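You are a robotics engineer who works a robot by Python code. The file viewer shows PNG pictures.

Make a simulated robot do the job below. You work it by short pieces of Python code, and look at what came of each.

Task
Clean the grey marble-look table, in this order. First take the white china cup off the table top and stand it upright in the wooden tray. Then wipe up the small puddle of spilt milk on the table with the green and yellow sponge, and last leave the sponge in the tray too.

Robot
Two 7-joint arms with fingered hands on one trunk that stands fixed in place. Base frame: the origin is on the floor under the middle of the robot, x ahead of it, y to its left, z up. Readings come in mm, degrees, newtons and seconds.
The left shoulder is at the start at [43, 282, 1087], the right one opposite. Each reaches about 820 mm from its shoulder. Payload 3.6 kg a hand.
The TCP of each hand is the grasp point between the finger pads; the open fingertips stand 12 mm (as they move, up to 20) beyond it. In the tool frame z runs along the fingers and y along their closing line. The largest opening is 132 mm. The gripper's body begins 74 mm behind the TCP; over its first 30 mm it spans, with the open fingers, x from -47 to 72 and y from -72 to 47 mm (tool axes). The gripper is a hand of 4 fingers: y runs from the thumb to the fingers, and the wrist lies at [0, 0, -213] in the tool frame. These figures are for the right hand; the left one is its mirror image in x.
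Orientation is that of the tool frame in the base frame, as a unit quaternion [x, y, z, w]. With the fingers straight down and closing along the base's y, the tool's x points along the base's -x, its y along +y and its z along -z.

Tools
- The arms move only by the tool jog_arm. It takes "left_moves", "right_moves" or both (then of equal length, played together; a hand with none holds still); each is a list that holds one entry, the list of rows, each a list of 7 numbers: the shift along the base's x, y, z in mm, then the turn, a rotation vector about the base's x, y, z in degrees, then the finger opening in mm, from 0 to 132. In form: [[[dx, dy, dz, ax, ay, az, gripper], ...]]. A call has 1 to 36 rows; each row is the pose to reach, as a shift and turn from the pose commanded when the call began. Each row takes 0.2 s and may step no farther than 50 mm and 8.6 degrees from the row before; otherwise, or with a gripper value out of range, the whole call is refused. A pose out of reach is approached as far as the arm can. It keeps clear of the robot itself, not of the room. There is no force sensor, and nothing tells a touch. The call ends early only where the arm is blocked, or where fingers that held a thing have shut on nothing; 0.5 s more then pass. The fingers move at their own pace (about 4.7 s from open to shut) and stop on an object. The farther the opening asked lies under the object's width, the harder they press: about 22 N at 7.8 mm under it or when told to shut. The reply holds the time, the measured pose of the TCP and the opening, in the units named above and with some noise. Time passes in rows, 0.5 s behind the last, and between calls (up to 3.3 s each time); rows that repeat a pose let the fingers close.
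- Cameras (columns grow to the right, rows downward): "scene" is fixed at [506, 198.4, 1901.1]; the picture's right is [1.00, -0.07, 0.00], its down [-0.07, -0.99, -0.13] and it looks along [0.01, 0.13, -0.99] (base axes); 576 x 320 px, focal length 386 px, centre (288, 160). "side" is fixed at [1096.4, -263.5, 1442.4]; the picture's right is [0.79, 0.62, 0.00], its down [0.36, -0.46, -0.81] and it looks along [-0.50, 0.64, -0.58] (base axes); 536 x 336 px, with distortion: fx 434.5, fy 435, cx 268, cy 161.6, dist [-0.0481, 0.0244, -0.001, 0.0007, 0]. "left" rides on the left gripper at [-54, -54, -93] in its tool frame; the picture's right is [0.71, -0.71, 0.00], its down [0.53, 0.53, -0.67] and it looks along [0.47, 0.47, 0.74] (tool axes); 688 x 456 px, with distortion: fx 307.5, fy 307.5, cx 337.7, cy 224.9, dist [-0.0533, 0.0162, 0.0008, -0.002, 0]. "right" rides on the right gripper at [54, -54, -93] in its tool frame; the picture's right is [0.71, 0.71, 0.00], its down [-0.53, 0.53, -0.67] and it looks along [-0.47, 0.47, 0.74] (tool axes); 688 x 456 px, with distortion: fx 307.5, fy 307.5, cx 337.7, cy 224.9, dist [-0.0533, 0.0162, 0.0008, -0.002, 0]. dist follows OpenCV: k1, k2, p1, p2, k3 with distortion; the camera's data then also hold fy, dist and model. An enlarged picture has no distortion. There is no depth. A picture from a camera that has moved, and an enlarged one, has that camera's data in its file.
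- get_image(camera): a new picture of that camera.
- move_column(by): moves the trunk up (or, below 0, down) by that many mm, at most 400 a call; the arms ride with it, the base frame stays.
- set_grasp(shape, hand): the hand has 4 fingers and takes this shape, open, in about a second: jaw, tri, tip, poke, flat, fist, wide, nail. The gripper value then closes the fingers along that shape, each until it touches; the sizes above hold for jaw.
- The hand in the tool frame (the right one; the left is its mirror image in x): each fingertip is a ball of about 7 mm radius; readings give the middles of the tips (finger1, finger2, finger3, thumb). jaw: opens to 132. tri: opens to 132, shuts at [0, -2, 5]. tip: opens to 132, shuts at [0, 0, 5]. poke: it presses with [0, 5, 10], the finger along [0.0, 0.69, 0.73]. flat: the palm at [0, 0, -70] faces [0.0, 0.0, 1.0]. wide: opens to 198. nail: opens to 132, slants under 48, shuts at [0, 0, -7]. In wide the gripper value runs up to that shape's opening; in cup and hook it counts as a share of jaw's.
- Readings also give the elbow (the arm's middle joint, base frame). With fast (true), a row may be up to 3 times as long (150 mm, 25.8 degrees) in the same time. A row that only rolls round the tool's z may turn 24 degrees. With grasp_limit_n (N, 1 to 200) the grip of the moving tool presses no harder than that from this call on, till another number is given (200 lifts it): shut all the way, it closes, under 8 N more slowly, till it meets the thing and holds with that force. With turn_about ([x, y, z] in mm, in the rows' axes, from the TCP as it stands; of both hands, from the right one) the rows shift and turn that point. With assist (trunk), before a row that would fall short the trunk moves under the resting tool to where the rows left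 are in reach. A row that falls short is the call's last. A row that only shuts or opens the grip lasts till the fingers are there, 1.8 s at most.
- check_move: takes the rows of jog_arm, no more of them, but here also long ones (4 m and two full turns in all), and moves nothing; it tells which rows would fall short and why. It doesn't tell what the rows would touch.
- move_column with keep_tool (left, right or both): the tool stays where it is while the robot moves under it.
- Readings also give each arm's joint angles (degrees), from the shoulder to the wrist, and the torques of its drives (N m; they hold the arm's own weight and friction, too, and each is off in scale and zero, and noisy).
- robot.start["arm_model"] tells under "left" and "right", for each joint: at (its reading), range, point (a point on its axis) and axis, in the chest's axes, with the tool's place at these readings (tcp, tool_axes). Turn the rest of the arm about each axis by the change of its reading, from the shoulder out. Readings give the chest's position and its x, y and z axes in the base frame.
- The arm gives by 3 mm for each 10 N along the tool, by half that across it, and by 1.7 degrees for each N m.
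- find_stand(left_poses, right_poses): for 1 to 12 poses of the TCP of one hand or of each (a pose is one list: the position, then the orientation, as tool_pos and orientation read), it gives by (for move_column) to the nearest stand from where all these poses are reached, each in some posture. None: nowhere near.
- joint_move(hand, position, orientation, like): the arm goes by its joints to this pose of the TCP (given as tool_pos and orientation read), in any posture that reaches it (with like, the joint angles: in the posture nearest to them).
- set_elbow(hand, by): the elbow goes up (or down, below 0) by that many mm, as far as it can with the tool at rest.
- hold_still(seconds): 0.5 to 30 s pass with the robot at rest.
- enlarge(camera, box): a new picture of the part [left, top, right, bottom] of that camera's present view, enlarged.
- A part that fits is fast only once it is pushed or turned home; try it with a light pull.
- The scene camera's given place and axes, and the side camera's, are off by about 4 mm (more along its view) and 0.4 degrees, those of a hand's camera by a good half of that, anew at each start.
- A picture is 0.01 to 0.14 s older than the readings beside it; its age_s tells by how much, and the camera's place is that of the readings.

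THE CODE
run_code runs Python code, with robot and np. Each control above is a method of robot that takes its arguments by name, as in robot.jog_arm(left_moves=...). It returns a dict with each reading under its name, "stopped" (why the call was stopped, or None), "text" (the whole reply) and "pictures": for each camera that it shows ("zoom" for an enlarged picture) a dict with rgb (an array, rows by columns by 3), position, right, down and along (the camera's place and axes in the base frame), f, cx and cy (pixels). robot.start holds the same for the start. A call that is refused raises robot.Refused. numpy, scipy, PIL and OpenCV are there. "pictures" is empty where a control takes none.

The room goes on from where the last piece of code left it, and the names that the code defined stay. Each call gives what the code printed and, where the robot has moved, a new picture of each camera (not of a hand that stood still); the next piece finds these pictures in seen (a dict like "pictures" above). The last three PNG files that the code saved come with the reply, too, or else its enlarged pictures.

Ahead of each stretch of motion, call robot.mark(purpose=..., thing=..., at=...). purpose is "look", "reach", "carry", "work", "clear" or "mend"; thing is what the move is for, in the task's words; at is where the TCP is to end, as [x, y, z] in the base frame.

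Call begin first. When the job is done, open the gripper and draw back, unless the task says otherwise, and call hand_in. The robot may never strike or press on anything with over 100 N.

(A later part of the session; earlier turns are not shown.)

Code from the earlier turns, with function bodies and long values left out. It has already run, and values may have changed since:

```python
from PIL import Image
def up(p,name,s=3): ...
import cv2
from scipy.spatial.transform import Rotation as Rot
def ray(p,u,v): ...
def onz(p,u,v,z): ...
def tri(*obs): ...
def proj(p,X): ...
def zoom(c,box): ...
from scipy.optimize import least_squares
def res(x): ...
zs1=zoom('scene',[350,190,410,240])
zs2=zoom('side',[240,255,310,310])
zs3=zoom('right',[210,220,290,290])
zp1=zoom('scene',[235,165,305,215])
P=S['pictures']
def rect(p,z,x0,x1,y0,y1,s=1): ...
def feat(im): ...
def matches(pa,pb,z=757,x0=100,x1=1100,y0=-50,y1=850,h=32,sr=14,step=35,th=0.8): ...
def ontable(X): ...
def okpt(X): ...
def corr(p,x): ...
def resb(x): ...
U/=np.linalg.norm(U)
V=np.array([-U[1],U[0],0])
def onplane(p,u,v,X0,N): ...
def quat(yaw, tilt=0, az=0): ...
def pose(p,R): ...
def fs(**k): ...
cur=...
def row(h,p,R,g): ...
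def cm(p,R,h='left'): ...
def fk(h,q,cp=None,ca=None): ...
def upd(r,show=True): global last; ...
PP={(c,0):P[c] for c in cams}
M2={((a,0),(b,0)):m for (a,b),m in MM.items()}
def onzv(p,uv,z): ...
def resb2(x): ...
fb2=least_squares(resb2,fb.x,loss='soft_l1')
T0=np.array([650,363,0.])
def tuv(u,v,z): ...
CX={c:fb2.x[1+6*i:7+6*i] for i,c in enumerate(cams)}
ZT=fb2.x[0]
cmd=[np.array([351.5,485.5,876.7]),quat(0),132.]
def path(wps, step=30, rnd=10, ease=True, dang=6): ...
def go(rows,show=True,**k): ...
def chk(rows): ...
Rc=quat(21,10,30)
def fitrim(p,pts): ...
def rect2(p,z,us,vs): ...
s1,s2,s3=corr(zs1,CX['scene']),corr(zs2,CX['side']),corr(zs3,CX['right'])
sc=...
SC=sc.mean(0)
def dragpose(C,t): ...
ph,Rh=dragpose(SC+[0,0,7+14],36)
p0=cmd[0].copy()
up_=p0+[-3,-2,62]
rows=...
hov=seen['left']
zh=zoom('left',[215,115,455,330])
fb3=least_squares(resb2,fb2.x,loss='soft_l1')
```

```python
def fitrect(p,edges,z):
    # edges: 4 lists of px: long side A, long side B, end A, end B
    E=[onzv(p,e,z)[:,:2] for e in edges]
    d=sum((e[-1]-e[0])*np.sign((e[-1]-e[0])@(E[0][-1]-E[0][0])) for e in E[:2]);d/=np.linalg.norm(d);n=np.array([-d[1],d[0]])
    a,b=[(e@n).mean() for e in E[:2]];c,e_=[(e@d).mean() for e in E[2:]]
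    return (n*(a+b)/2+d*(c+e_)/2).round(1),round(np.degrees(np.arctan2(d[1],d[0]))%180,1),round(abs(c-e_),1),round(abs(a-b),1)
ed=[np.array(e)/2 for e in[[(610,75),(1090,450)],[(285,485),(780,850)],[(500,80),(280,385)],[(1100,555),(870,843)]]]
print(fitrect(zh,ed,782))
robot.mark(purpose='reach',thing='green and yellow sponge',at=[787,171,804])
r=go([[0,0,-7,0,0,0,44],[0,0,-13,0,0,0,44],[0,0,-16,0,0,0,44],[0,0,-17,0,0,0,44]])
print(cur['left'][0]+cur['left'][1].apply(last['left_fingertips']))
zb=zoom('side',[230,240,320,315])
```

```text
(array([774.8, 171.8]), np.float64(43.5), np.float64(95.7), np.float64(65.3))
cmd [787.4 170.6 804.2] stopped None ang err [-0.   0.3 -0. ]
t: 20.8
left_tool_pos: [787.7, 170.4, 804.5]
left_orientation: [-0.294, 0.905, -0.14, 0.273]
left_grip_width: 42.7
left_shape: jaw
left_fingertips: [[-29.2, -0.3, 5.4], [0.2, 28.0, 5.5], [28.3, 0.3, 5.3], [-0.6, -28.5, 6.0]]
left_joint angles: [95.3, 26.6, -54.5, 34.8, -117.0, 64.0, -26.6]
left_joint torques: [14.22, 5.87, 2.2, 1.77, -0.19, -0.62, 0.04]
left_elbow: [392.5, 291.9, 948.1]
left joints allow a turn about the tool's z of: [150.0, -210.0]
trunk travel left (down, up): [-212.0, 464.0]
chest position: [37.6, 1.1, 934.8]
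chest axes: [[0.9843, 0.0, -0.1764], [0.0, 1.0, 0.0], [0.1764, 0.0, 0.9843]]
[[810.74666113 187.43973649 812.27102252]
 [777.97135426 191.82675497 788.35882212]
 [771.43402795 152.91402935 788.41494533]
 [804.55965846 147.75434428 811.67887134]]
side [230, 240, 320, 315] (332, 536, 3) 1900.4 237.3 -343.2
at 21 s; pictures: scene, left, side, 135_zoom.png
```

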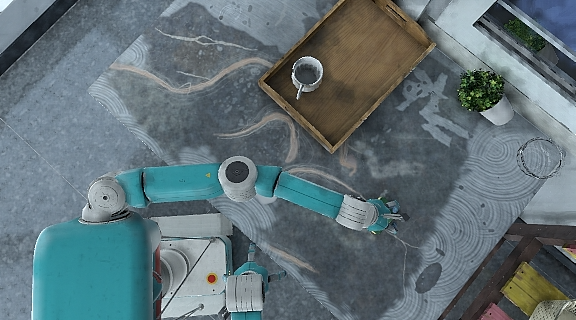

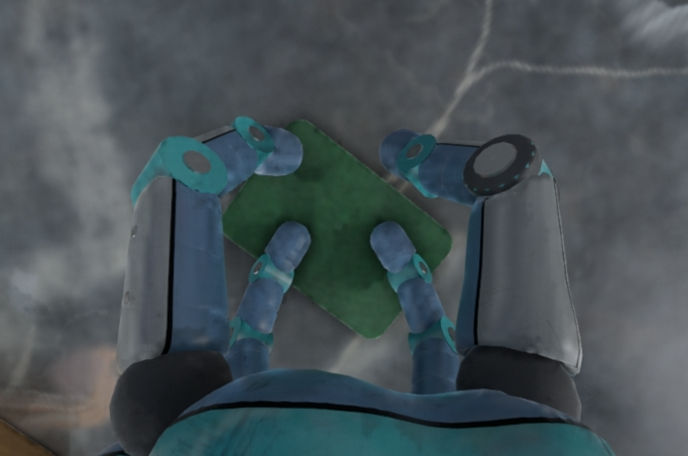

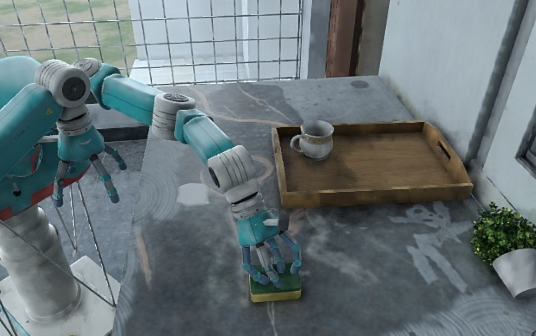

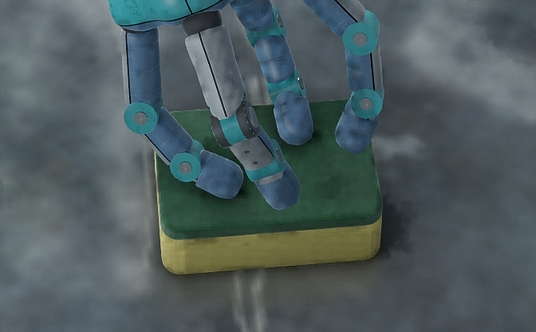

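```python
zh2=zoom('left',[205,105,465,345])
def green(p):
    im=cv2.GaussianBlur(p['rgb'],(0,0),0.8).astype(float);return (im[...,1]-np.maximum(im[...,0],im[...,2]))/(im[...,1]+1)
def grect(p,z,th=0.14):
    m=(green(p)>th).astype(np.uint8);m=cv2.morphologyEx(m,cv2.MORPH_OPEN,np.ones((5,5)))
    cs,_=cv2.findContours(m,cv2.RETR_EXTERNAL,cv2.CHAIN_APPROX_NONE);c=max(cs,key=cv2.contourArea)[:,0]
    X=onzv(p,c,z)[:,:2].astype(np.float32);r=cv2.minAreaRect(X);return np.round(np.r_[r[0],r[1],r[2]],1)
for z in(776,779,782): print(z,grect(zh,z),grect(zh2,z),grect(s1,z))
# fingertips as the side camera sees them
for k,x in (('fb2',fb2.x),('fb3',fb3.x)):
    q=corr(zb,x[7:13]);print(k,proj(q,cur['left'][0]+cur['left'][1].apply(last['left_fingertips'])).round())
zc_=zoom('side',[250,262,300,297]);Image.fromarray(zb['rgb']).resize((1608,996),Image.LANCZOS).save('z.png')
```

```text
left [205, 105, 465, 345] (452, 688, 3) 569.2 348.2 226.2
776 [774.1 172.3  99.3  67.9  43.4] [772.5 171.9 100.1  68.4  43.5] [775.5 171.6  95.1  65.1  43.2]
779 [774.5 172.3  97.5  66.7  43.4] [772.9 171.8  98.1  67.   43.5] [774.8 171.7  94.9  64.9  43.2]
782 [774.8 172.2  95.7  65.4  43.4] [773.3 171.8  96.1  65.6  43.5] [774.1 171.7  94.6  64.7  43.2]
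fb2 [[358. 138.]
 [299. 132.]
 [233. 181.]
 [289. 192.]]
fb3 [[355. 141.]
 [298. 134.]
 [231. 183.]
 [287. 195.]]
side [250, 262, 300, 297] (332, 536, 3) 4075.0 202.2 -943.6
at 21 s; pictures: z.png
```

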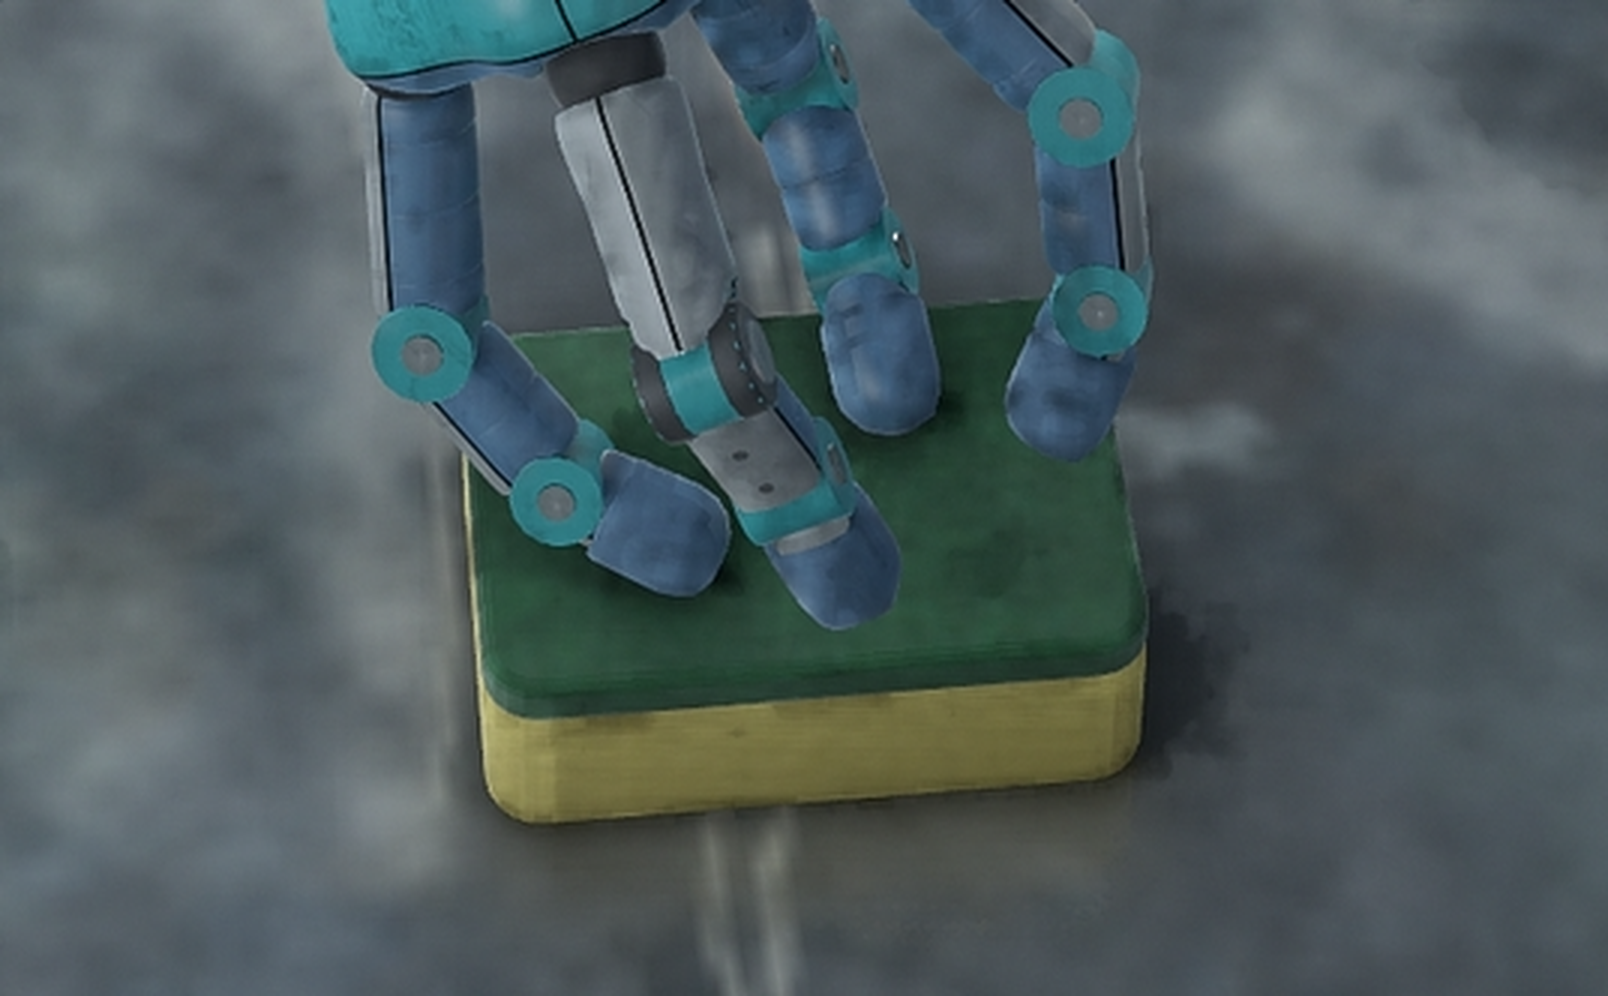

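```python
dd=np.array([np.cos(np.radians(171)),np.sin(np.radians(171)),0])
robot.mark(purpose='work',thing='green and yellow sponge',at=(cmd[0]+115*dd-[0,0,3]).round().tolist())
r=go([[0,0,-2,0,0,0,44],[0,0,-3,0,0,0,44]]+[[*(dd*s+[0,0,-3]),0,0,0,44] for s in(4,11,20)])
print(cur['left'][0]+cur['left'][1].apply(last['left_fingertips']))
zb=zoom('side',[220,235,310,310]);print(grect(seen['left'],783))
```

```text
cmd [767.7 173.7 801.2] stopped None ang err [0.1 0.2 0. ]
t: 22.3
left_tool_pos: [767.1, 173.7, 802.4]
left_orientation: [-0.294, 0.905, -0.139, 0.274]
left_grip_width: 43.5
left_shape: jaw
left_fingertips: [[-29.2, -0.3, 5.4], [0.2, 28.0, 5.5], [28.3, 0.3, 5.3], [0.5, -28.7, 4.6]]
left_joint angles: [90.7, 32.1, -52.8, 49.4, -120.7, 67.9, -19.4]
left_joint torques: [13.43, 5.29, 2.66, 1.04, 0.07, 0.02, -0.06]
left_elbow: [388.4, 326.9, 931.6]
left joints allow a turn about the tool's z of: [150.0, -210.0]
trunk travel left (down, up): [-212.0, 464.0]
chest position: [37.4, 1.1, 935.1]
chest axes: [[0.9844, 0.0, -0.1759], [0.0, 1.0, 0.0001], [0.1759, -0.0001, 0.9844]]
[[790.12304127 190.74004569 810.24005189]
 [757.37334401 195.15738755 786.29836397]
 [750.86816408 156.23926078 786.25317095]
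 [782.50734364 150.35085682 810.30767189]]
side [220, 235, 310, 310] (332, 536, 3) 1900.4 281.3 -321.3
[773.5 171.8  95.4  65.4  43.5]
at 22 s; pictures: scene, left, side, 140_zoom.png
```

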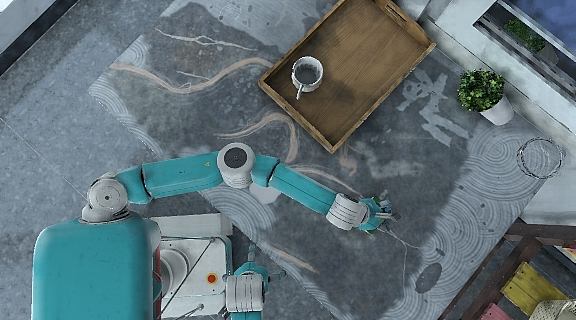

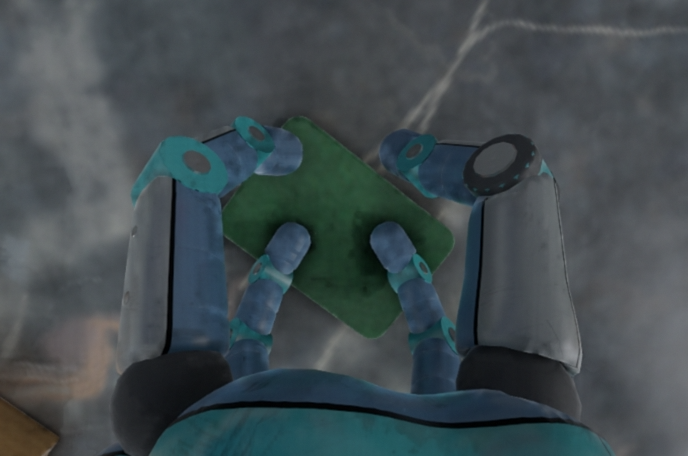

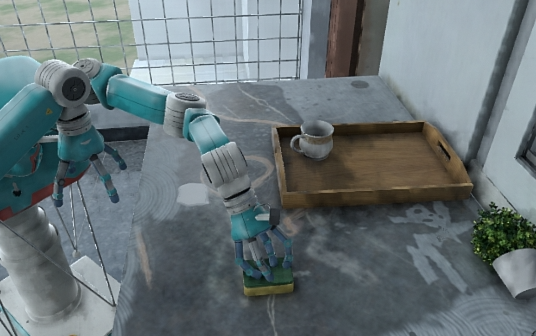

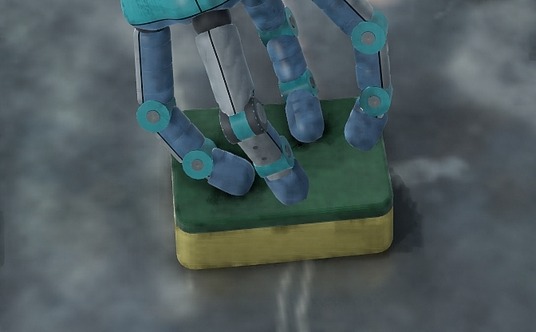

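```python
C0=cmd[0]+cmd[1].apply([14.5,14.5,5])
wps=[(*dragpose(C0+dd*s,36-22*s/95),44) for s in np.linspace(0,95,6)[1:]]
rows=path(wps,step=16,rnd=0)
if chk(rows):
    robot.mark(purpose='work',thing='green and yellow sponge',at=wps[-1][0].round().tolist())
    r=go(rows);zh3=zoom('left',[190,110,490,400]);print(grect(zh3,783))
    zb=zoom('side',[195,220,285,295])
```

```text
8 every row is in reach
left fingertips at the last pose, as now bent (base frame): [[702.0, 205.0, 795.0], [663.0, 210.0, 785.0], [657.0, 171.0, 785.0], [696.0, 164.0, 795.0]]
cmd [678.8 187.8 794.9] stopped None ang err [0.  0.1 0.1]
t: 24.3
left_tool_pos: [677.3, 187.3, 796.2]
left_orientation: [-0.308, 0.944, -0.055, 0.108]
left_grip_width: 43.5
left_shape: jaw
left_fingertips: [[-29.2, -0.3, 5.4], [-0.3, 29.1, 5.4], [29.1, 1.3, 4.1], [-0.2, -27.9, 5.3]]
left_joint angles: [91.3, 36.2, -52.6, 57.5, -109.3, 91.5, -17.0]
left_joint torques: [13.07, 5.03, 2.83, 0.94, 0.16, 0.17, -0.01]
left_elbow: [383.4, 344.1, 942.1]
left joints allow a turn about the tool's z of: [150.0, -210.0]
trunk travel left (down, up): [-212.0, 464.0]
chest position: [37.4, 1.0, 935.1]
chest axes: [[0.9844, 0.0, -0.1759], [0.0, 1.0, 0.0001], [0.1759, -0.0001, 0.9844]]
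left [190, 110, 490, 400] (452, 688, 3) 467.7 339.2 178.7
[658.5 189.4  95.8  65.5  43.3]
side [195, 220, 285, 295] (332, 536, 3) 1902.6 391.6 -255.7
at 24 s; pictures: scene, left, side, 144_zoom.png, 145_zoom.png
```

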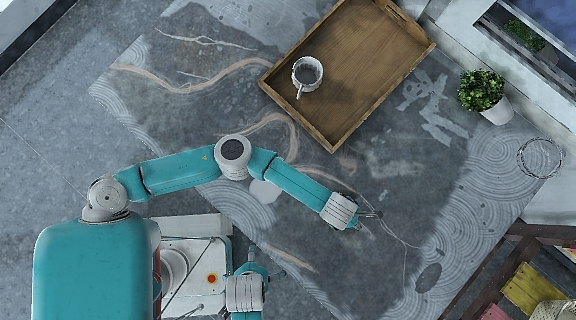

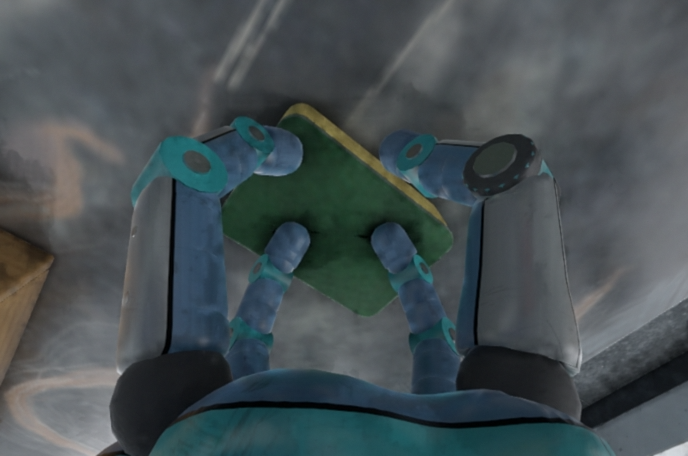

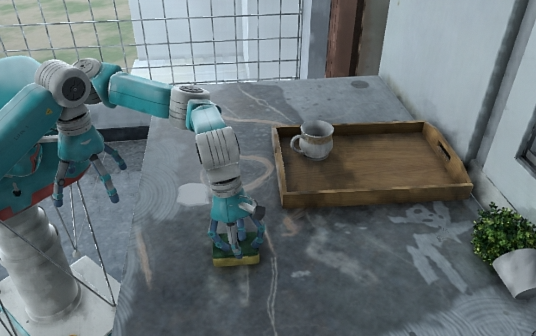

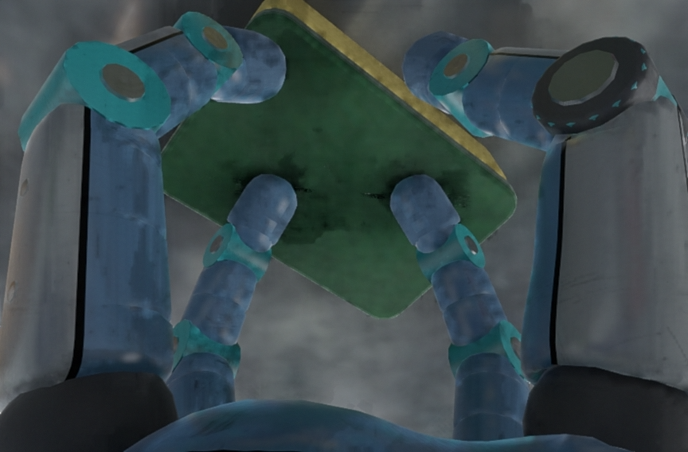

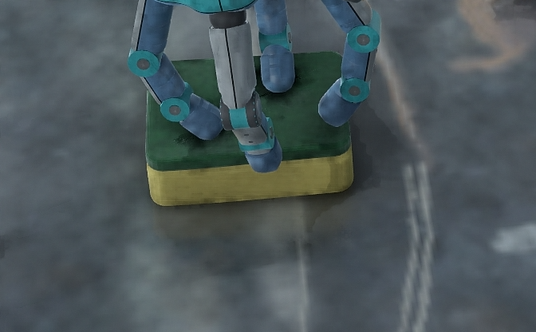

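```python
SP=np.array([659,189.5,0]);Rs=quat(43.3,5,-46.7)
Gs=SP+[0,0,771.5]-Rs.apply([0,0,5])
p0=cmd[0].copy();top=Gs+[0,0,34];rv=np.degrees((Rs*cmd[1].inv()).as_rotvec())
rows=[[0,0,5,0,0,0,44],[0,0,11,0,0,0,46]]
for i in range(1,13):
    s=i/12;e=s*s*(3-2*s);p=(top-p0)*e;p[2]=11+(top[2]-p0[2]-11)*s+9*np.sin(np.pi*s)
    rows.append([*p,*(rv*e),46+72*s])
for h in(26,17,9,3,0): rows.append([*(Gs+[0,0,h]-p0),*rv,118])
rows=[[float(k) for k in q] for q in rows]
if chk(rows):
    robot.mark(purpose='reach',thing='green and yellow sponge',at=Gs.round().tolist())
    r=go(rows);zh4=zoom('left',[170,100,510,400]);print(grect(zh4,783))
    zb=zoom('side',[195,220,285,295])
```

```text
19 every row is in reach
left fingertips at the last pose, as now bent (base frame): [[679.0, 210.0, 771.0], [639.0, 211.0, 769.0], [637.0, 170.0, 771.0], [677.0, 169.0, 774.0]]
cmd [658.7 189.8 776.5] stopped None ang err [0.1 0.2 0.1]
t: 28.4
left_tool_pos: [658.1, 189.2, 775.8]
left_orientation: [-0.369, 0.928, -0.039, 0.015]
left_grip_width: 117.0
left_shape: jaw
left_fingertips: [[-65.2, 0.3, 5.0], [0.5, 65.2, 5.1], [66.4, 0.3, 5.5], [0.3, -65.5, 5.3]]
left_joint angles: [91.8, 33.0, -52.4, 48.5, -104.3, 97.0, -14.7]
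left_joint torques: [14.19, 6.9, 2.98, 1.59, 0.0, -0.11, 0.03]
left_elbow: [388.4, 325.8, 938.6]
left joints allow a turn about the tool's z of: [150.0, -190.0]
trunk travel left (down, up): [-212.0, 464.0]
chest position: [37.5, 1.2, 935.1]
chest axes: [[0.9844, 0.0, -0.1761], [0.0, 1.0, -0.0001], [0.1761, 0.0001, 0.9844]]
left [170, 100, 510, 400] (452, 688, 3) 450.5 339.1 187.9
[658.9 189.5  97.2  66.   42.6]
side [195, 220, 285, 295] (332, 536, 3) 1902.6 391.6 -255.7
at 28 s; pictures: scene, left, side, 149_zoom.png, 150_zoom.png
```

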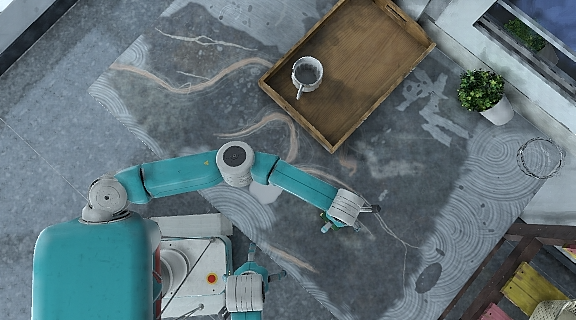

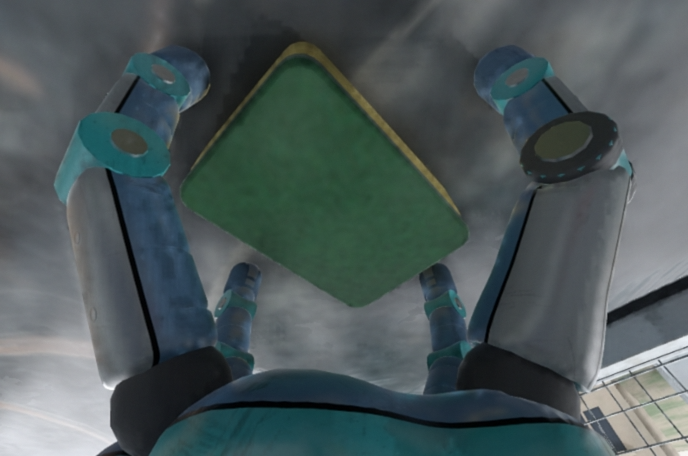

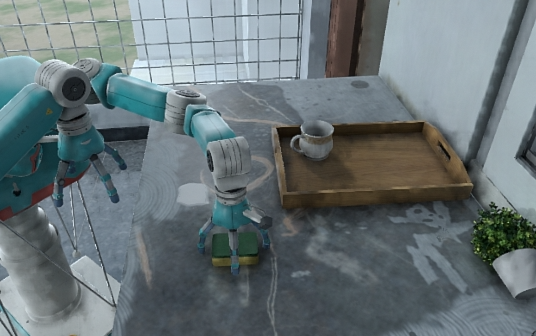

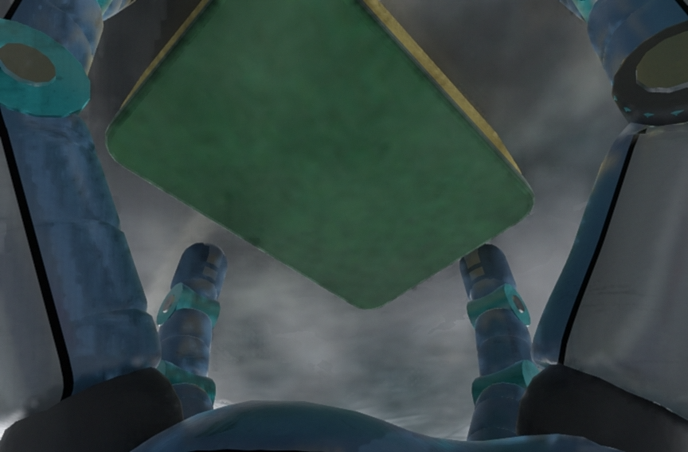

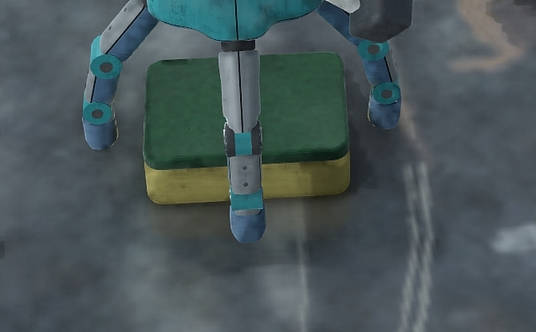

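```python
r=go([[0,0,0,0,0,0,48]]*3,grasp_limit_n=20)
zb=zoom('side',[195,220,285,295])
q=corr(zp1,CX['scene']);m=(cv2.GaussianBlur(q['rgb'],(0,0),1)[...,0]>145).astype(np.uint8);m=cv2.morphologyEx(m,cv2.MORPH_OPEN,np.ones((9,9)))
pud=onzv(q,[(153,155),(165,110),(200,78),(240,55),(275,58),(305,85),(340,120),(377,148),(355,185),(320,235),(245,253),(220,235),(195,198),(165,180)],ZT)
print(pud.round(), pud.mean(0)); print('u',((pud-T0)@U).round(),'v',((pud-T0)@V).round())
print('edge',[(onz(corr(P['side'],CX['side']),u,v,ZT)-T0)@U for u,v in[(156,90),(133,215),(113,333)]])
```

```text
cmd [658.7 189.8 776.5] stopped None ang err [0.  0.1 0.1]
t: 31.7
left_tool_pos: [657.9, 189.1, 776.0]
left_orientation: [-0.369, 0.928, -0.04, 0.015]
left_grip_width: 48.5
left_shape: jaw
left_fingertips: [[-37.8, -0.4, 5.6], [0.2, 25.6, 5.3], [40.6, -0.3, 6.2], [-0.5, -32.3, 6.1]]
left_joint angles: [91.7, 33.0, -52.3, 48.6, -104.2, 96.9, -14.6]
left_joint torques: [12.97, 6.59, 2.48, 1.36, -0.02, 0.03, 0.04]
left_elbow: [387.3, 327.6, 937.2]
left joints allow a turn about the tool's z of: [150.0, -190.0]
trunk travel left (down, up): [-212.0, 464.0]
chest position: [37.3, 1.1, 935.1]
chest axes: [[0.9844, 0.0, -0.1759], [0.0, 1.0, 0.0], [0.1759, 0.0, 0.9844]]
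side [195, 220, 285, 295] (332, 536, 3) 1902.6 391.6 -255.7
[[398. 274. 753.]
 [405. 295. 753.]
 [422. 309. 753.]
 [441. 318. 753.]
 [458. 316. 753.]
 [471. 302. 753.]
 [486. 285. 753.]
 [503. 271. 753.]
 [491. 254. 753.]
 [474. 232. 753.]
 [439. 226. 753.]
 [427. 235. 753.]
 [417. 253. 753.]
 [403. 262. 753.]] [445.4595871  273.81477226 753.27417634]
u [-246. -227. -205. -184. -174. -173. -174. -171. -191. -218. -248. -251.
 -246. -250.] v [104. 114. 113. 107.  94.  75.  52.  31.  26.  22.  41.  55.  75.  91.]
edge [np.float64(-377.3822218940987), np.float64(-345.44393524592493), np.float64(-328.74013736288833)]
at 32 s; pictures: scene, left, side, 153_zoom.png
```

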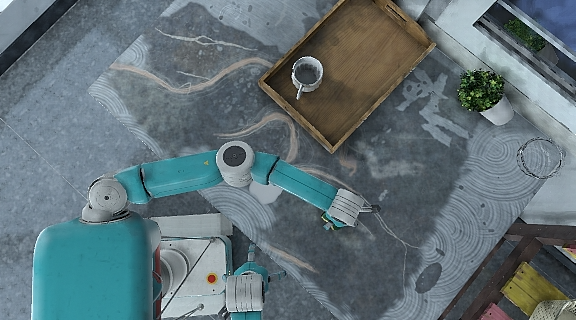

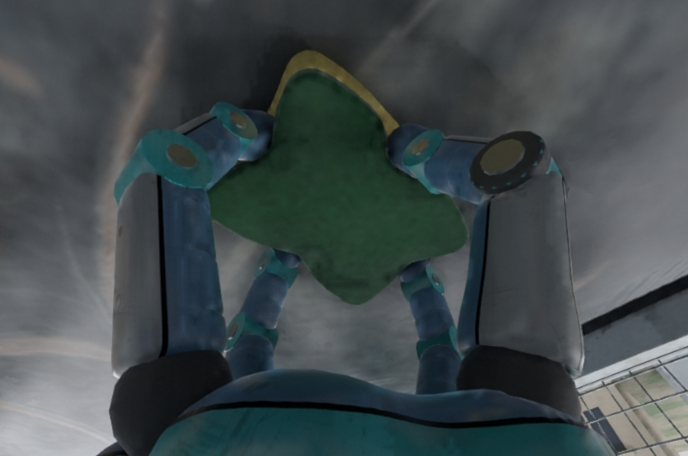

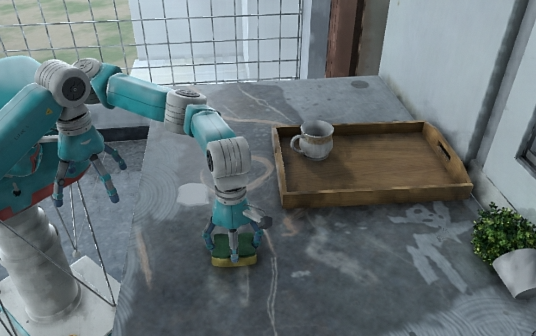

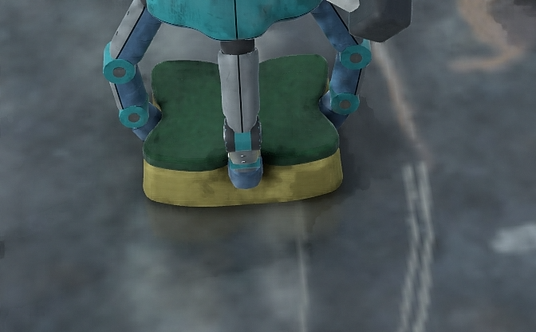

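```python
Gs=cmd[0].copy();zw=Gs[2]-3
A=tuv(-211,-24,zw)
rows=path([(Gs+[0,0,22],Rs,48),(A+[0,0,25],Rs,48),(A,Rs,48)],step=26,rnd=10)
rows=rows[:-1]+[[*rows[-1][:2],rows[-1][2]+3,*rows[-1][3:]],rows[-1]]
chk(path([(Gs+[0,0,22],Rs,48),(A,Rs,48),(tuv(-211,165,zw),Rs,48)],step=30))
if chk(rows):
    robot.mark(purpose='carry',thing='green and yellow sponge',at=A.round().tolist())
    r=go(rows,grasp_limit_n=13);zb=zoom('side',[150,170,250,250])
```

```text
15 every row is in reach
left fingertips at the last pose, as now bent (base frame): [[410.0, 368.0, 767.0], [365.0, 362.0, 765.0], [354.0, 316.0, 767.0], [404.0, 320.0, 770.0]]
11 every row is in reach
left fingertips at the last pose, as now bent (base frame): [[537.0, 228.0, 767.0], [492.0, 222.0, 765.0], [481.0, 176.0, 767.0], [532.0, 180.0, 770.0]]
cmd [510.  203.3 773.5] stopped None ang err [0.1 0.  0. ]
t: 34.4
left_tool_pos: [510.9, 203.3, 774.3]
left_orientation: [-0.369, 0.929, -0.04, 0.016]
left_grip_width: 49.4
left_shape: jaw
left_fingertips: [[-37.8, -0.4, 5.6], [0.2, 25.6, 5.3], [40.6, -0.3, 6.2], [-0.3, -31.6, 5.9]]
left_joint angles: [80.5, 55.3, -52.2, 102.0, -93.5, 98.0, 15.3]
left_joint torques: [9.68, 4.84, 3.21, 0.58, 0.02, -0.15, 0.0]
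left_elbow: [342.5, 448.9, 924.3]
left joints allow a turn about the tool's z of: [180.0, -160.0]
trunk travel left (down, up): [-212.0, 464.0]
chest position: [37.4, 1.1, 934.2]
chest axes: [[0.9843, 0.0, -0.1766], [0.0, 1.0, 0.0], [0.1766, 0.0, 0.9843]]
side [150, 170, 250, 250] (332, 536, 3) 1790.2 549.6 -34.6
at 34 s; pictures: scene, left, side, 158_zoom.png
```

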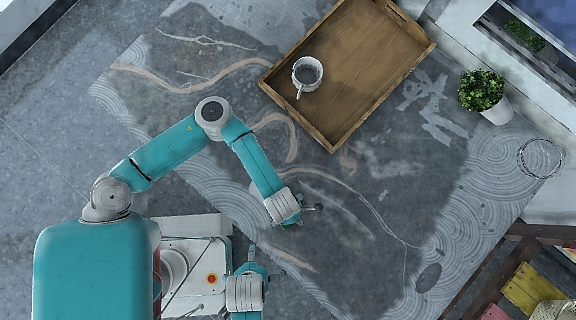

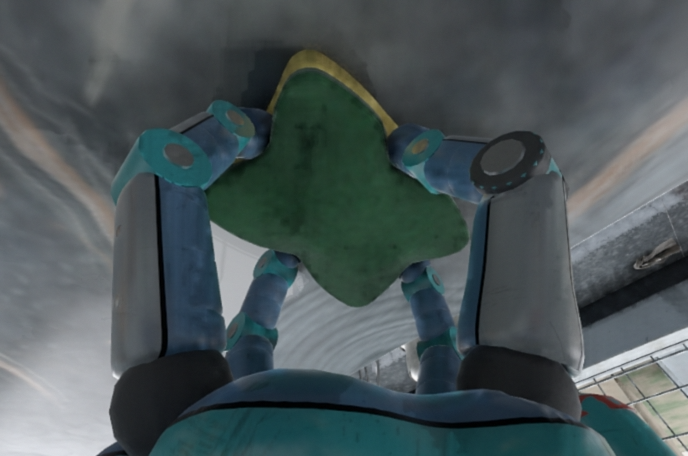

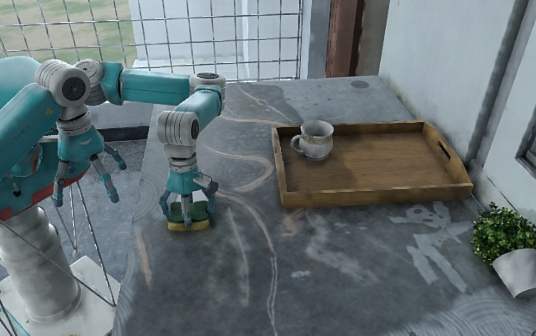

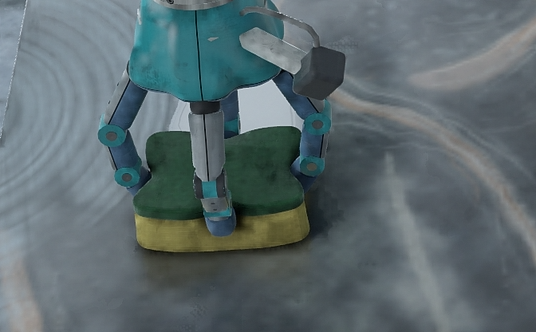

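```python
zw-=1.5
B=tuv(-211,165,zw)
rows=path([(tuv(-211,-18,zw),Rs,48),(B,Rs,48)],step=9,rnd=0)
if chk(rows):
    robot.mark(purpose='work',thing='puddle of spilt milk',at=B.round().tolist())
    r=go(rows);zb=zoom('side',[150,150,250,230]);za=zoom('scene',[220,150,310,220])
```

```text
24 every row is in reach
left fingertips at the last pose, as now bent (base frame): [[410.0, 368.0, 766.0], [365.0, 362.0, 763.0], [354.0, 316.0, 766.0], [404.0, 321.0, 768.0]]
cmd [382.9 343.2 772. ] stopped None ang err [-0.1 -0.2  0.1]
t: 39.7
left_tool_pos: [383.7, 342.7, 773.4]
left_orientation: [-0.369, 0.928, -0.042, 0.017]
left_grip_width: 48.6
left_shape: jaw
left_fingertips: [[-37.8, -0.4, 5.6], [0.2, 25.6, 6.1], [40.6, -0.3, 6.2], [-0.6, -32.5, 6.1]]
left_joint angles: [58.8, 92.7, -39.4, 129.9, -81.3, 85.4, 7.7]
left_joint torques: [4.51, 9.76, 2.51, -0.04, 0.13, 0.74, -0.02]
left_elbow: [174.7, 573.5, 981.2]
left joints allow a turn about the tool's z of: [180.0, -160.0]
trunk travel left (down, up): [-212.0, 464.0]
chest position: [37.3, 0.9, 934.2]
chest axes: [[0.9843, 0.0, -0.1766], [0.0, 1.0, 0.0003], [0.1766, -0.0003, 0.9843]]
side [150, 150, 250, 230] (332, 536, 3) 1796.0 550.3 47.8
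scene [220, 150, 310, 220] (320, 576, 3) 1762.3 393.1 45.7
at 40 s; pictures: scene, left, side, 162_zoom.png, 163_zoom.png
```

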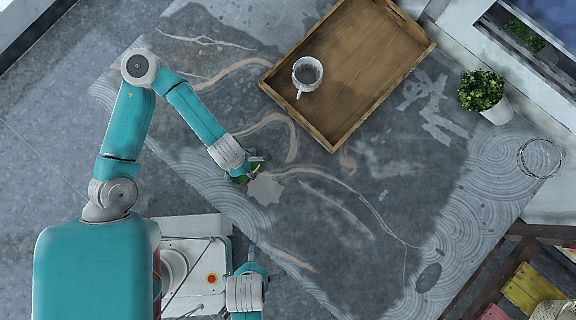

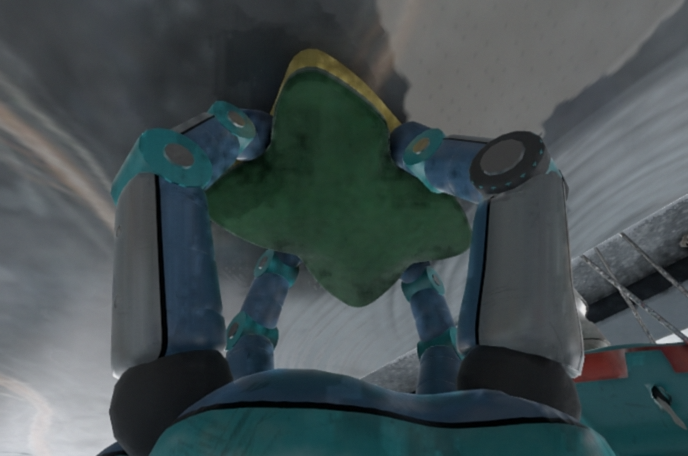

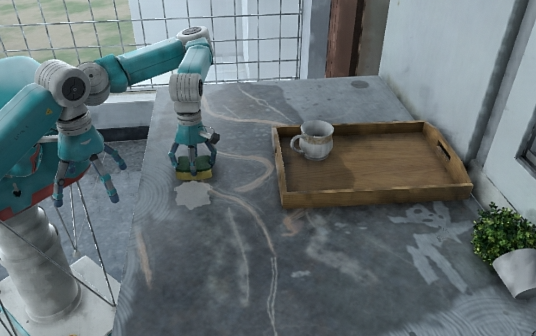

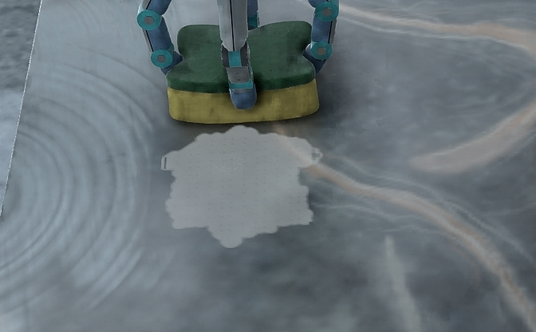

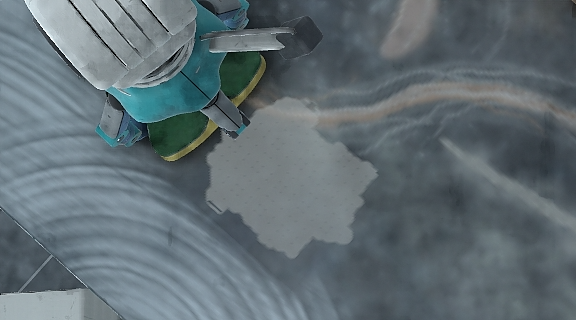

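```python
film=onzv(corr(za,CX['scene']),[(208,203),(207,160),(255,112),(290,97),(315,101),(345,146),(378,170),(352,240),(293,258),(250,235)],ZT)
print('u',((film-T0)@U).round(),'v',((film-T0)@V).round());film1=za
zw-=0.7
wps=[(tuv(u,v,zw),Rs,48) for u,v in[(-230,140),(-230,-28),(-194,-28),(-194,140),(-208,168)]]
rows=path(wps,step=16,rnd=8)
if chk(rows):
    robot.mark(purpose='work',thing='puddle of spilt milk',at=wps[-1][0].round().tolist())
    r=go(rows);zb=zoom('side',[150,150,250,230]);za=zoom('scene',[220,150,310,220])
```

```text
u [-260. -240. -196. -173. -164. -171. -167. -212. -247. -255.] v [ 96. 116. 115. 106.  92.  57.  31.  12.  31.  61.]
30 every row is in reach
left fingertips at the last pose, as now bent (base frame): [[410.0, 373.0, 765.0], [366.0, 365.0, 763.0], [354.0, 320.0, 765.0], [405.0, 324.0, 768.0]]
cmd [383.1 347.4 771.3] stopped None ang err [ 0.  -0.2  0.1]
t: 46.2
left_tool_pos: [383.7, 346.6, 772.9]
left_orientation: [-0.369, 0.928, -0.041, 0.018]
left_grip_width: 47.3
left_shape: jaw
left_fingertips: [[-36.3, -0.7, 6.2], [0.2, 25.6, 6.1], [40.6, -0.3, 6.2], [-0.6, -32.5, 6.1]]
left_joint angles: [57.5, 93.4, -38.4, 129.6, -81.2, 85.2, 6.7]
left_joint torques: [4.04, 10.14, 2.38, 0.19, 0.41, 0.68, -0.04]
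left_elbow: [173.4, 575.4, 981.2]
left joints allow a turn about the tool's z of: [180.0, -160.0]
trunk travel left (down, up): [-212.0, 464.0]
chest position: [37.4, 0.9, 934.2]
chest axes: [[0.9843, 0.0, -0.1767], [0.0, 1.0, 0.0003], [0.1767, -0.0003, 0.9843]]
side [150, 150, 250, 230] (332, 536, 3) 1796.0 550.3 47.8
scene [220, 150, 310, 220] (320, 576, 3) 1762.3 393.1 45.7
at 46 s; pictures: scene, left, side, 167_zoom.png, 168_zoom.png
```

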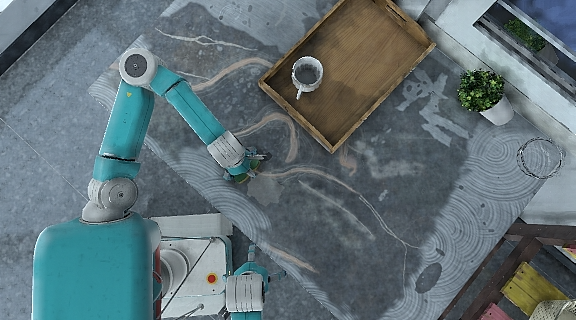

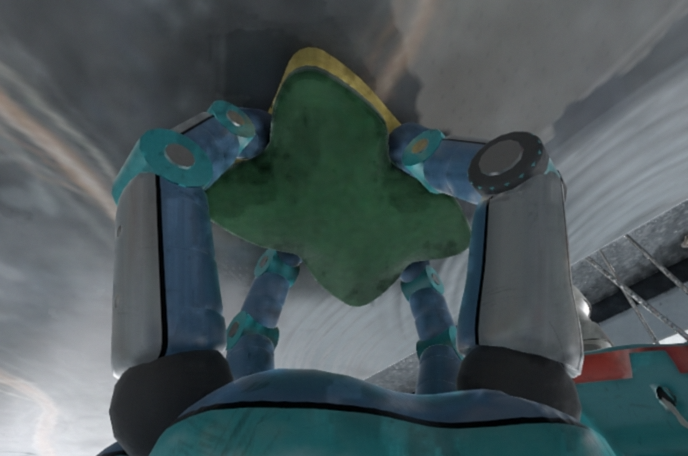

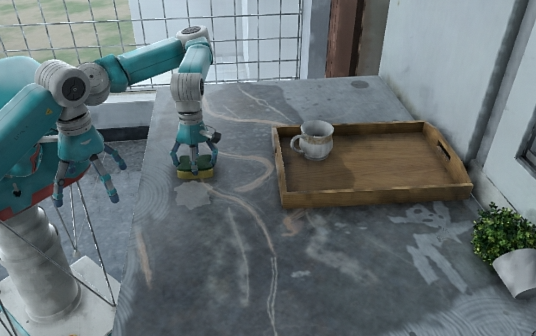

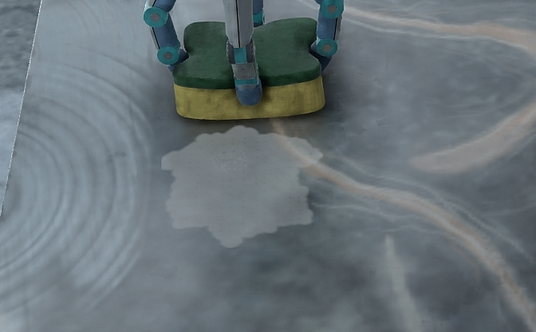

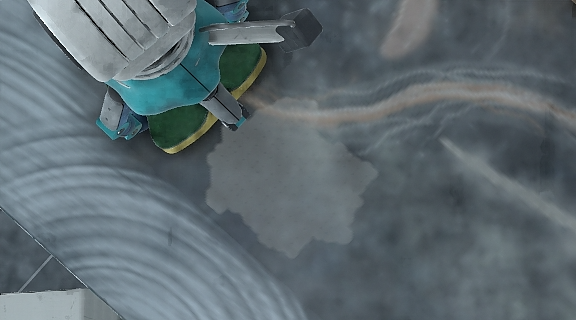

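```python
film2=za;zw-=0.6
wps=[(tuv(u,v,zw),Rs,48) for u,v in[(-222,140),(-222,-12),(-203,-12),(-203,138),(-222,138),(-218,-12),(-203,-12),(-203,140),(-208,170)]]
rows=path(wps,step=21,rnd=6)
if chk(rows):
    robot.mark(purpose='work',thing='puddle of spilt milk',at=wps[-1][0].round().tolist())
    r=go(rows);zb=zoom('side',[150,150,250,230]);za=zoom('scene',[220,150,310,220])
```

```text
Traceback (most recent call last):
  File "code30", line 5, in <module>
    if chk(rows):
       ~~~^^^^^^
  File "code14", line 31, in chk
    t=robot.check_move(left_moves=[rows])['text'];print(len(rows),t);return t.startswith('every row')
      ~~~~~~~~~~~~~~~~^^^^^^^^^^^^^^^^^^^
Refused: the rows must be a list of 1 to 36 entries
at 46 s; pictures: none, as the robot has not moved
```

```python
rows=path(wps,step=21.6,rnd=6)
if chk(rows):
    robot.mark(purpose='work',thing='puddle of spilt milk',at=wps[-1][0].round().tolist())
    r=go(rows);zb=zoom('side',[150,150,250,230]);za=zoom('scene',[220,150,310,220])
```

```text
36 every row is in reach
left fingertips at the last pose, as now bent (base frame): [[408.0, 374.0, 763.0], [364.0, 367.0, 762.0], [352.0, 321.0, 764.0], [403.0, 325.0, 767.0]]
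cmd [381.7 348.9 770.7] stopped None ang err [-0.1 -0.3  0.1]
t: 53.9
left_tool_pos: [383.6, 348.6, 771.8]
left_orientation: [-0.369, 0.928, -0.042, 0.018]
left_grip_width: 48.5
left_shape: jaw
left_fingertips: [[-36.4, -0.6, 5.7], [0.1, 24.0, 5.4], [38.7, -0.2, 6.5], [0.1, -30.9, 6.4]]
left_joint angles: [58.0, 93.9, -39.7, 129.7, -81.2, 84.2, 6.4]
left_joint torques: [4.27, 9.72, 2.29, -0.24, 0.07, 0.87, -0.01]
left_elbow: [170.0, 572.3, 982.1]
left joints allow a turn about the tool's z of: [180.0, -160.0]
trunk travel left (down, up): [-212.0, 464.0]
chest position: [37.8, -1.4, 935.5]
chest axes: [[0.9845, 0.0, -0.1752], [0.0, 1.0, 0.0003], [0.1752, -0.0003, 0.9845]]
side [150, 150, 250, 230] (332, 536, 3) 1796.0 550.3 47.8
scene [220, 150, 310, 220] (320, 576, 3) 1762.3 393.1 45.7
at 54 s; pictures: scene, side, 172_zoom.png, 173_zoom.png
```

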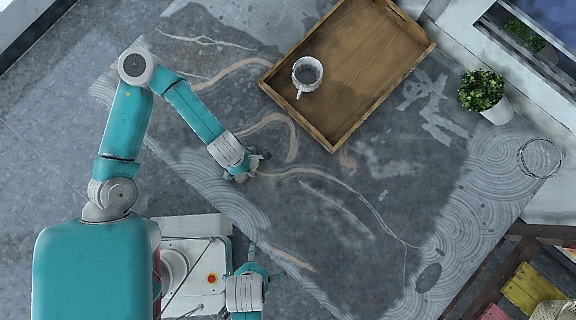

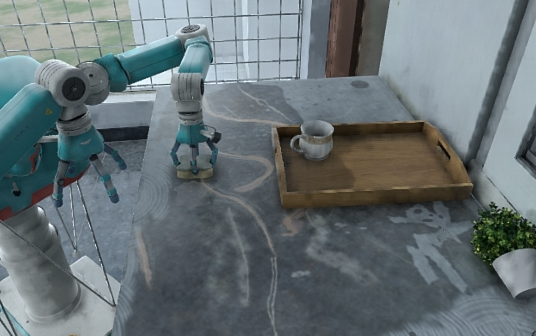

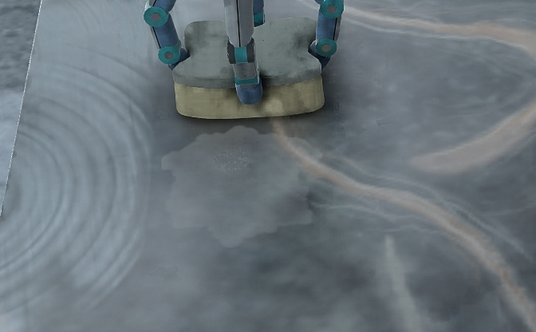

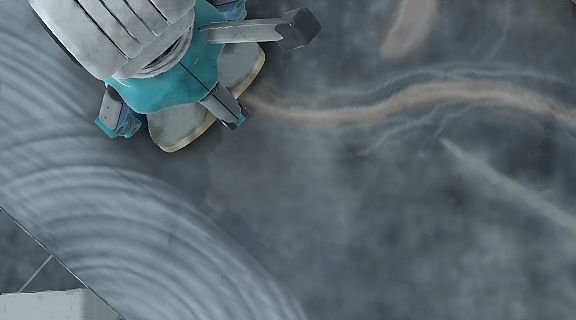

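```python
film3=za;side3=zb
wps=[(tuv(u,v,zw),Rs,48) for u,v in[(-222,140),(-222,-12),(-203,-12),(-203,142),(-222,142),(-218,-12),(-203,-12),(-203,140),(-208,170)]]
rows=path(wps,step=22,rnd=6)
if chk(rows):
    robot.mark(purpose='work',thing='puddle of spilt milk',at=wps[-1][0].round().tolist())
    r=go(rows);zb=zoom('side',[150,150,250,230]);za=zoom('scene',[220,150,310,220]);zl=zoom('left',[340,0,688,230])
```

```text
36 every row is in reach
left fingertips at the last pose, as now bent (base frame): [[408.0, 373.0, 764.0], [365.0, 366.0, 762.0], [353.0, 322.0, 764.0], [403.0, 326.0, 767.0]]
cmd [381.7 348.9 770.7] stopped None ang err [-0.1 -0.3  0.1]
t: 61.6
left_tool_pos: [380.6, 350.1, 771.4]
left_orientation: [-0.369, 0.928, -0.042, 0.018]
left_grip_width: 47.1
left_shape: jaw
left_fingertips: [[-35.0, 0.4, 5.7], [-0.1, 22.3, 5.7], [36.9, 0.5, 5.9], [0.1, -30.9, 6.4]]
left_joint angles: [55.5, 93.9, -37.2, 130.0, -81.4, 84.5, 6.3]
left_joint torques: [4.04, 9.81, 2.16, 0.01, 0.22, 0.96, -0.02]
left_elbow: [168.7, 571.9, 980.8]
left joints allow a turn about the tool's z of: [180.0, -160.0]
trunk travel left (down, up): [-212.0, 464.0]
chest position: [37.8, -1.4, 935.6]
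chest axes: [[0.9845, 0.0, -0.1751], [0.0, 1.0, 0.0003], [0.1751, -0.0003, 0.9845]]
side [150, 150, 250, 230] (332, 536, 3) 1796.0 550.3 47.8
scene [220, 150, 310, 220] (320, 576, 3) 1762.3 393.1 45.7
left [340, 0, 688, 230] (452, 688, 3) 575.5 -3.9 442.6
at 62 s; pictures: scene, side, 177_zoom.png, 178_zoom.png, 179_zoom.png
```

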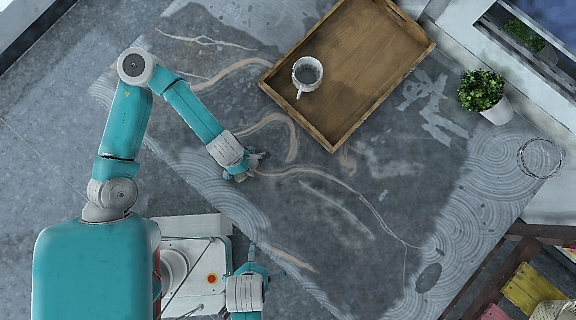

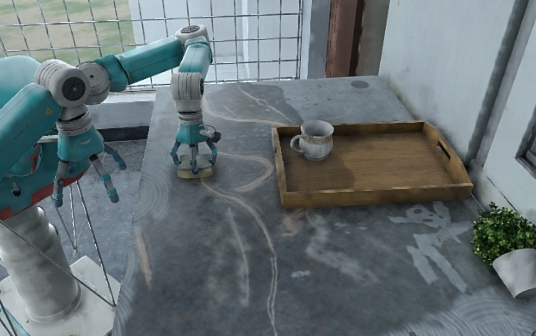

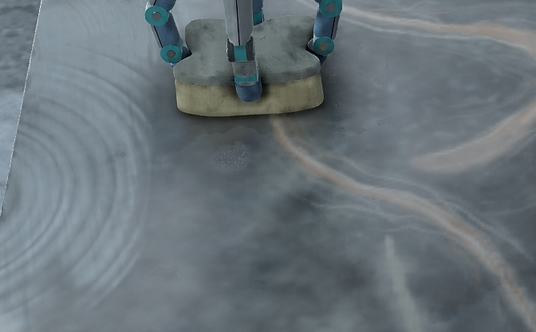

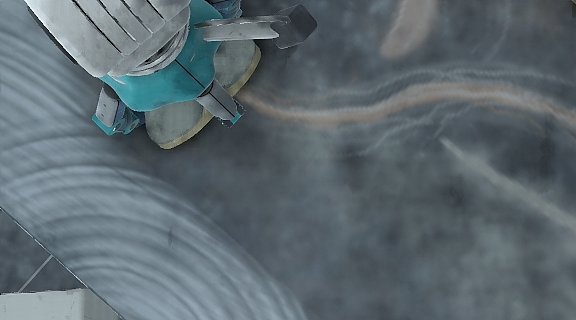

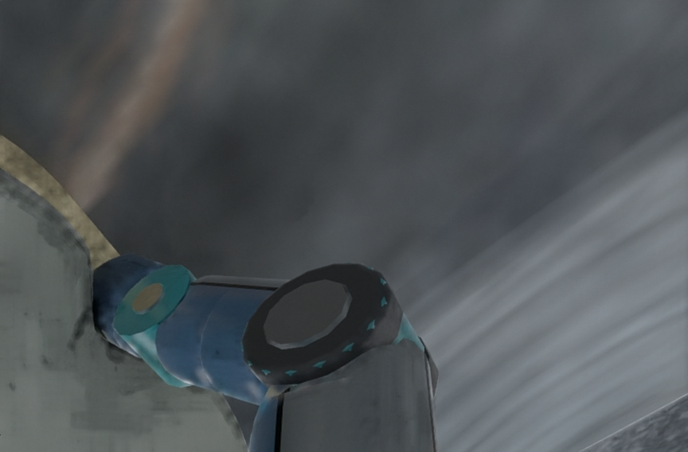

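```python
def enh(p,lo=60,hi=150): return np.clip((p['rgb'].astype(float)-lo)/(hi-lo)*255,0,255).astype(np.uint8)
a=zoom('scene',[235,165,305,215]);b=zoom('side',[160,170,230,220]);c=zoom('right',[395,200,515,285])
Image.fromarray(enh(a)).save('a.png');Image.fromarray(enh(b)).save('b.png');Image.fromarray(enh(c)).save('c.png')
Rt=Rot.from_euler('z',44,degrees=True)*Rs
zt_=Gs[2]+9.3
for u,v in[(80,88),(84,88),(80,82),(76,84)]:
    for z in(zt_,862): print(u,v,z,tuv(u,v,z).round(),cm(tuv(u,v,z),Rt)[:100])
```

```text
scene [235, 165, 305, 215] (320, 576, 3) 2467.3 403.2 -32.0
side [160, 170, 230, 220] (332, 536, 3) 2868.6 751.7 -55.5
right [395, 200, 515, 285] (452, 688, 3) 1604.4 -278.6 132.8
80 88 785.7809734904587 [650. 482. 786.] every row is in reach
80 88 862 [650. 482. 862.] every row is in reach
84 88 785.7809734904587 [653. 485. 786.] every row is in reach
84 88 862 [653. 485. 862.] left hand would fall short: row 1 (row 1: the arm is stretched; short by 3.0 mm and 0.0 degrees; no 
80 82 785.7809734904587 [654. 477. 786.] every row is in reach
80 82 862 [654. 477. 862.] every row is in reach
76 84 785.7809734904587 [650. 476. 786.] every row is in reach
76 84 862 [650. 476. 862.] every row is in reach
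at 62 s; pictures: scene, side, a.png, b.png, c.png
```

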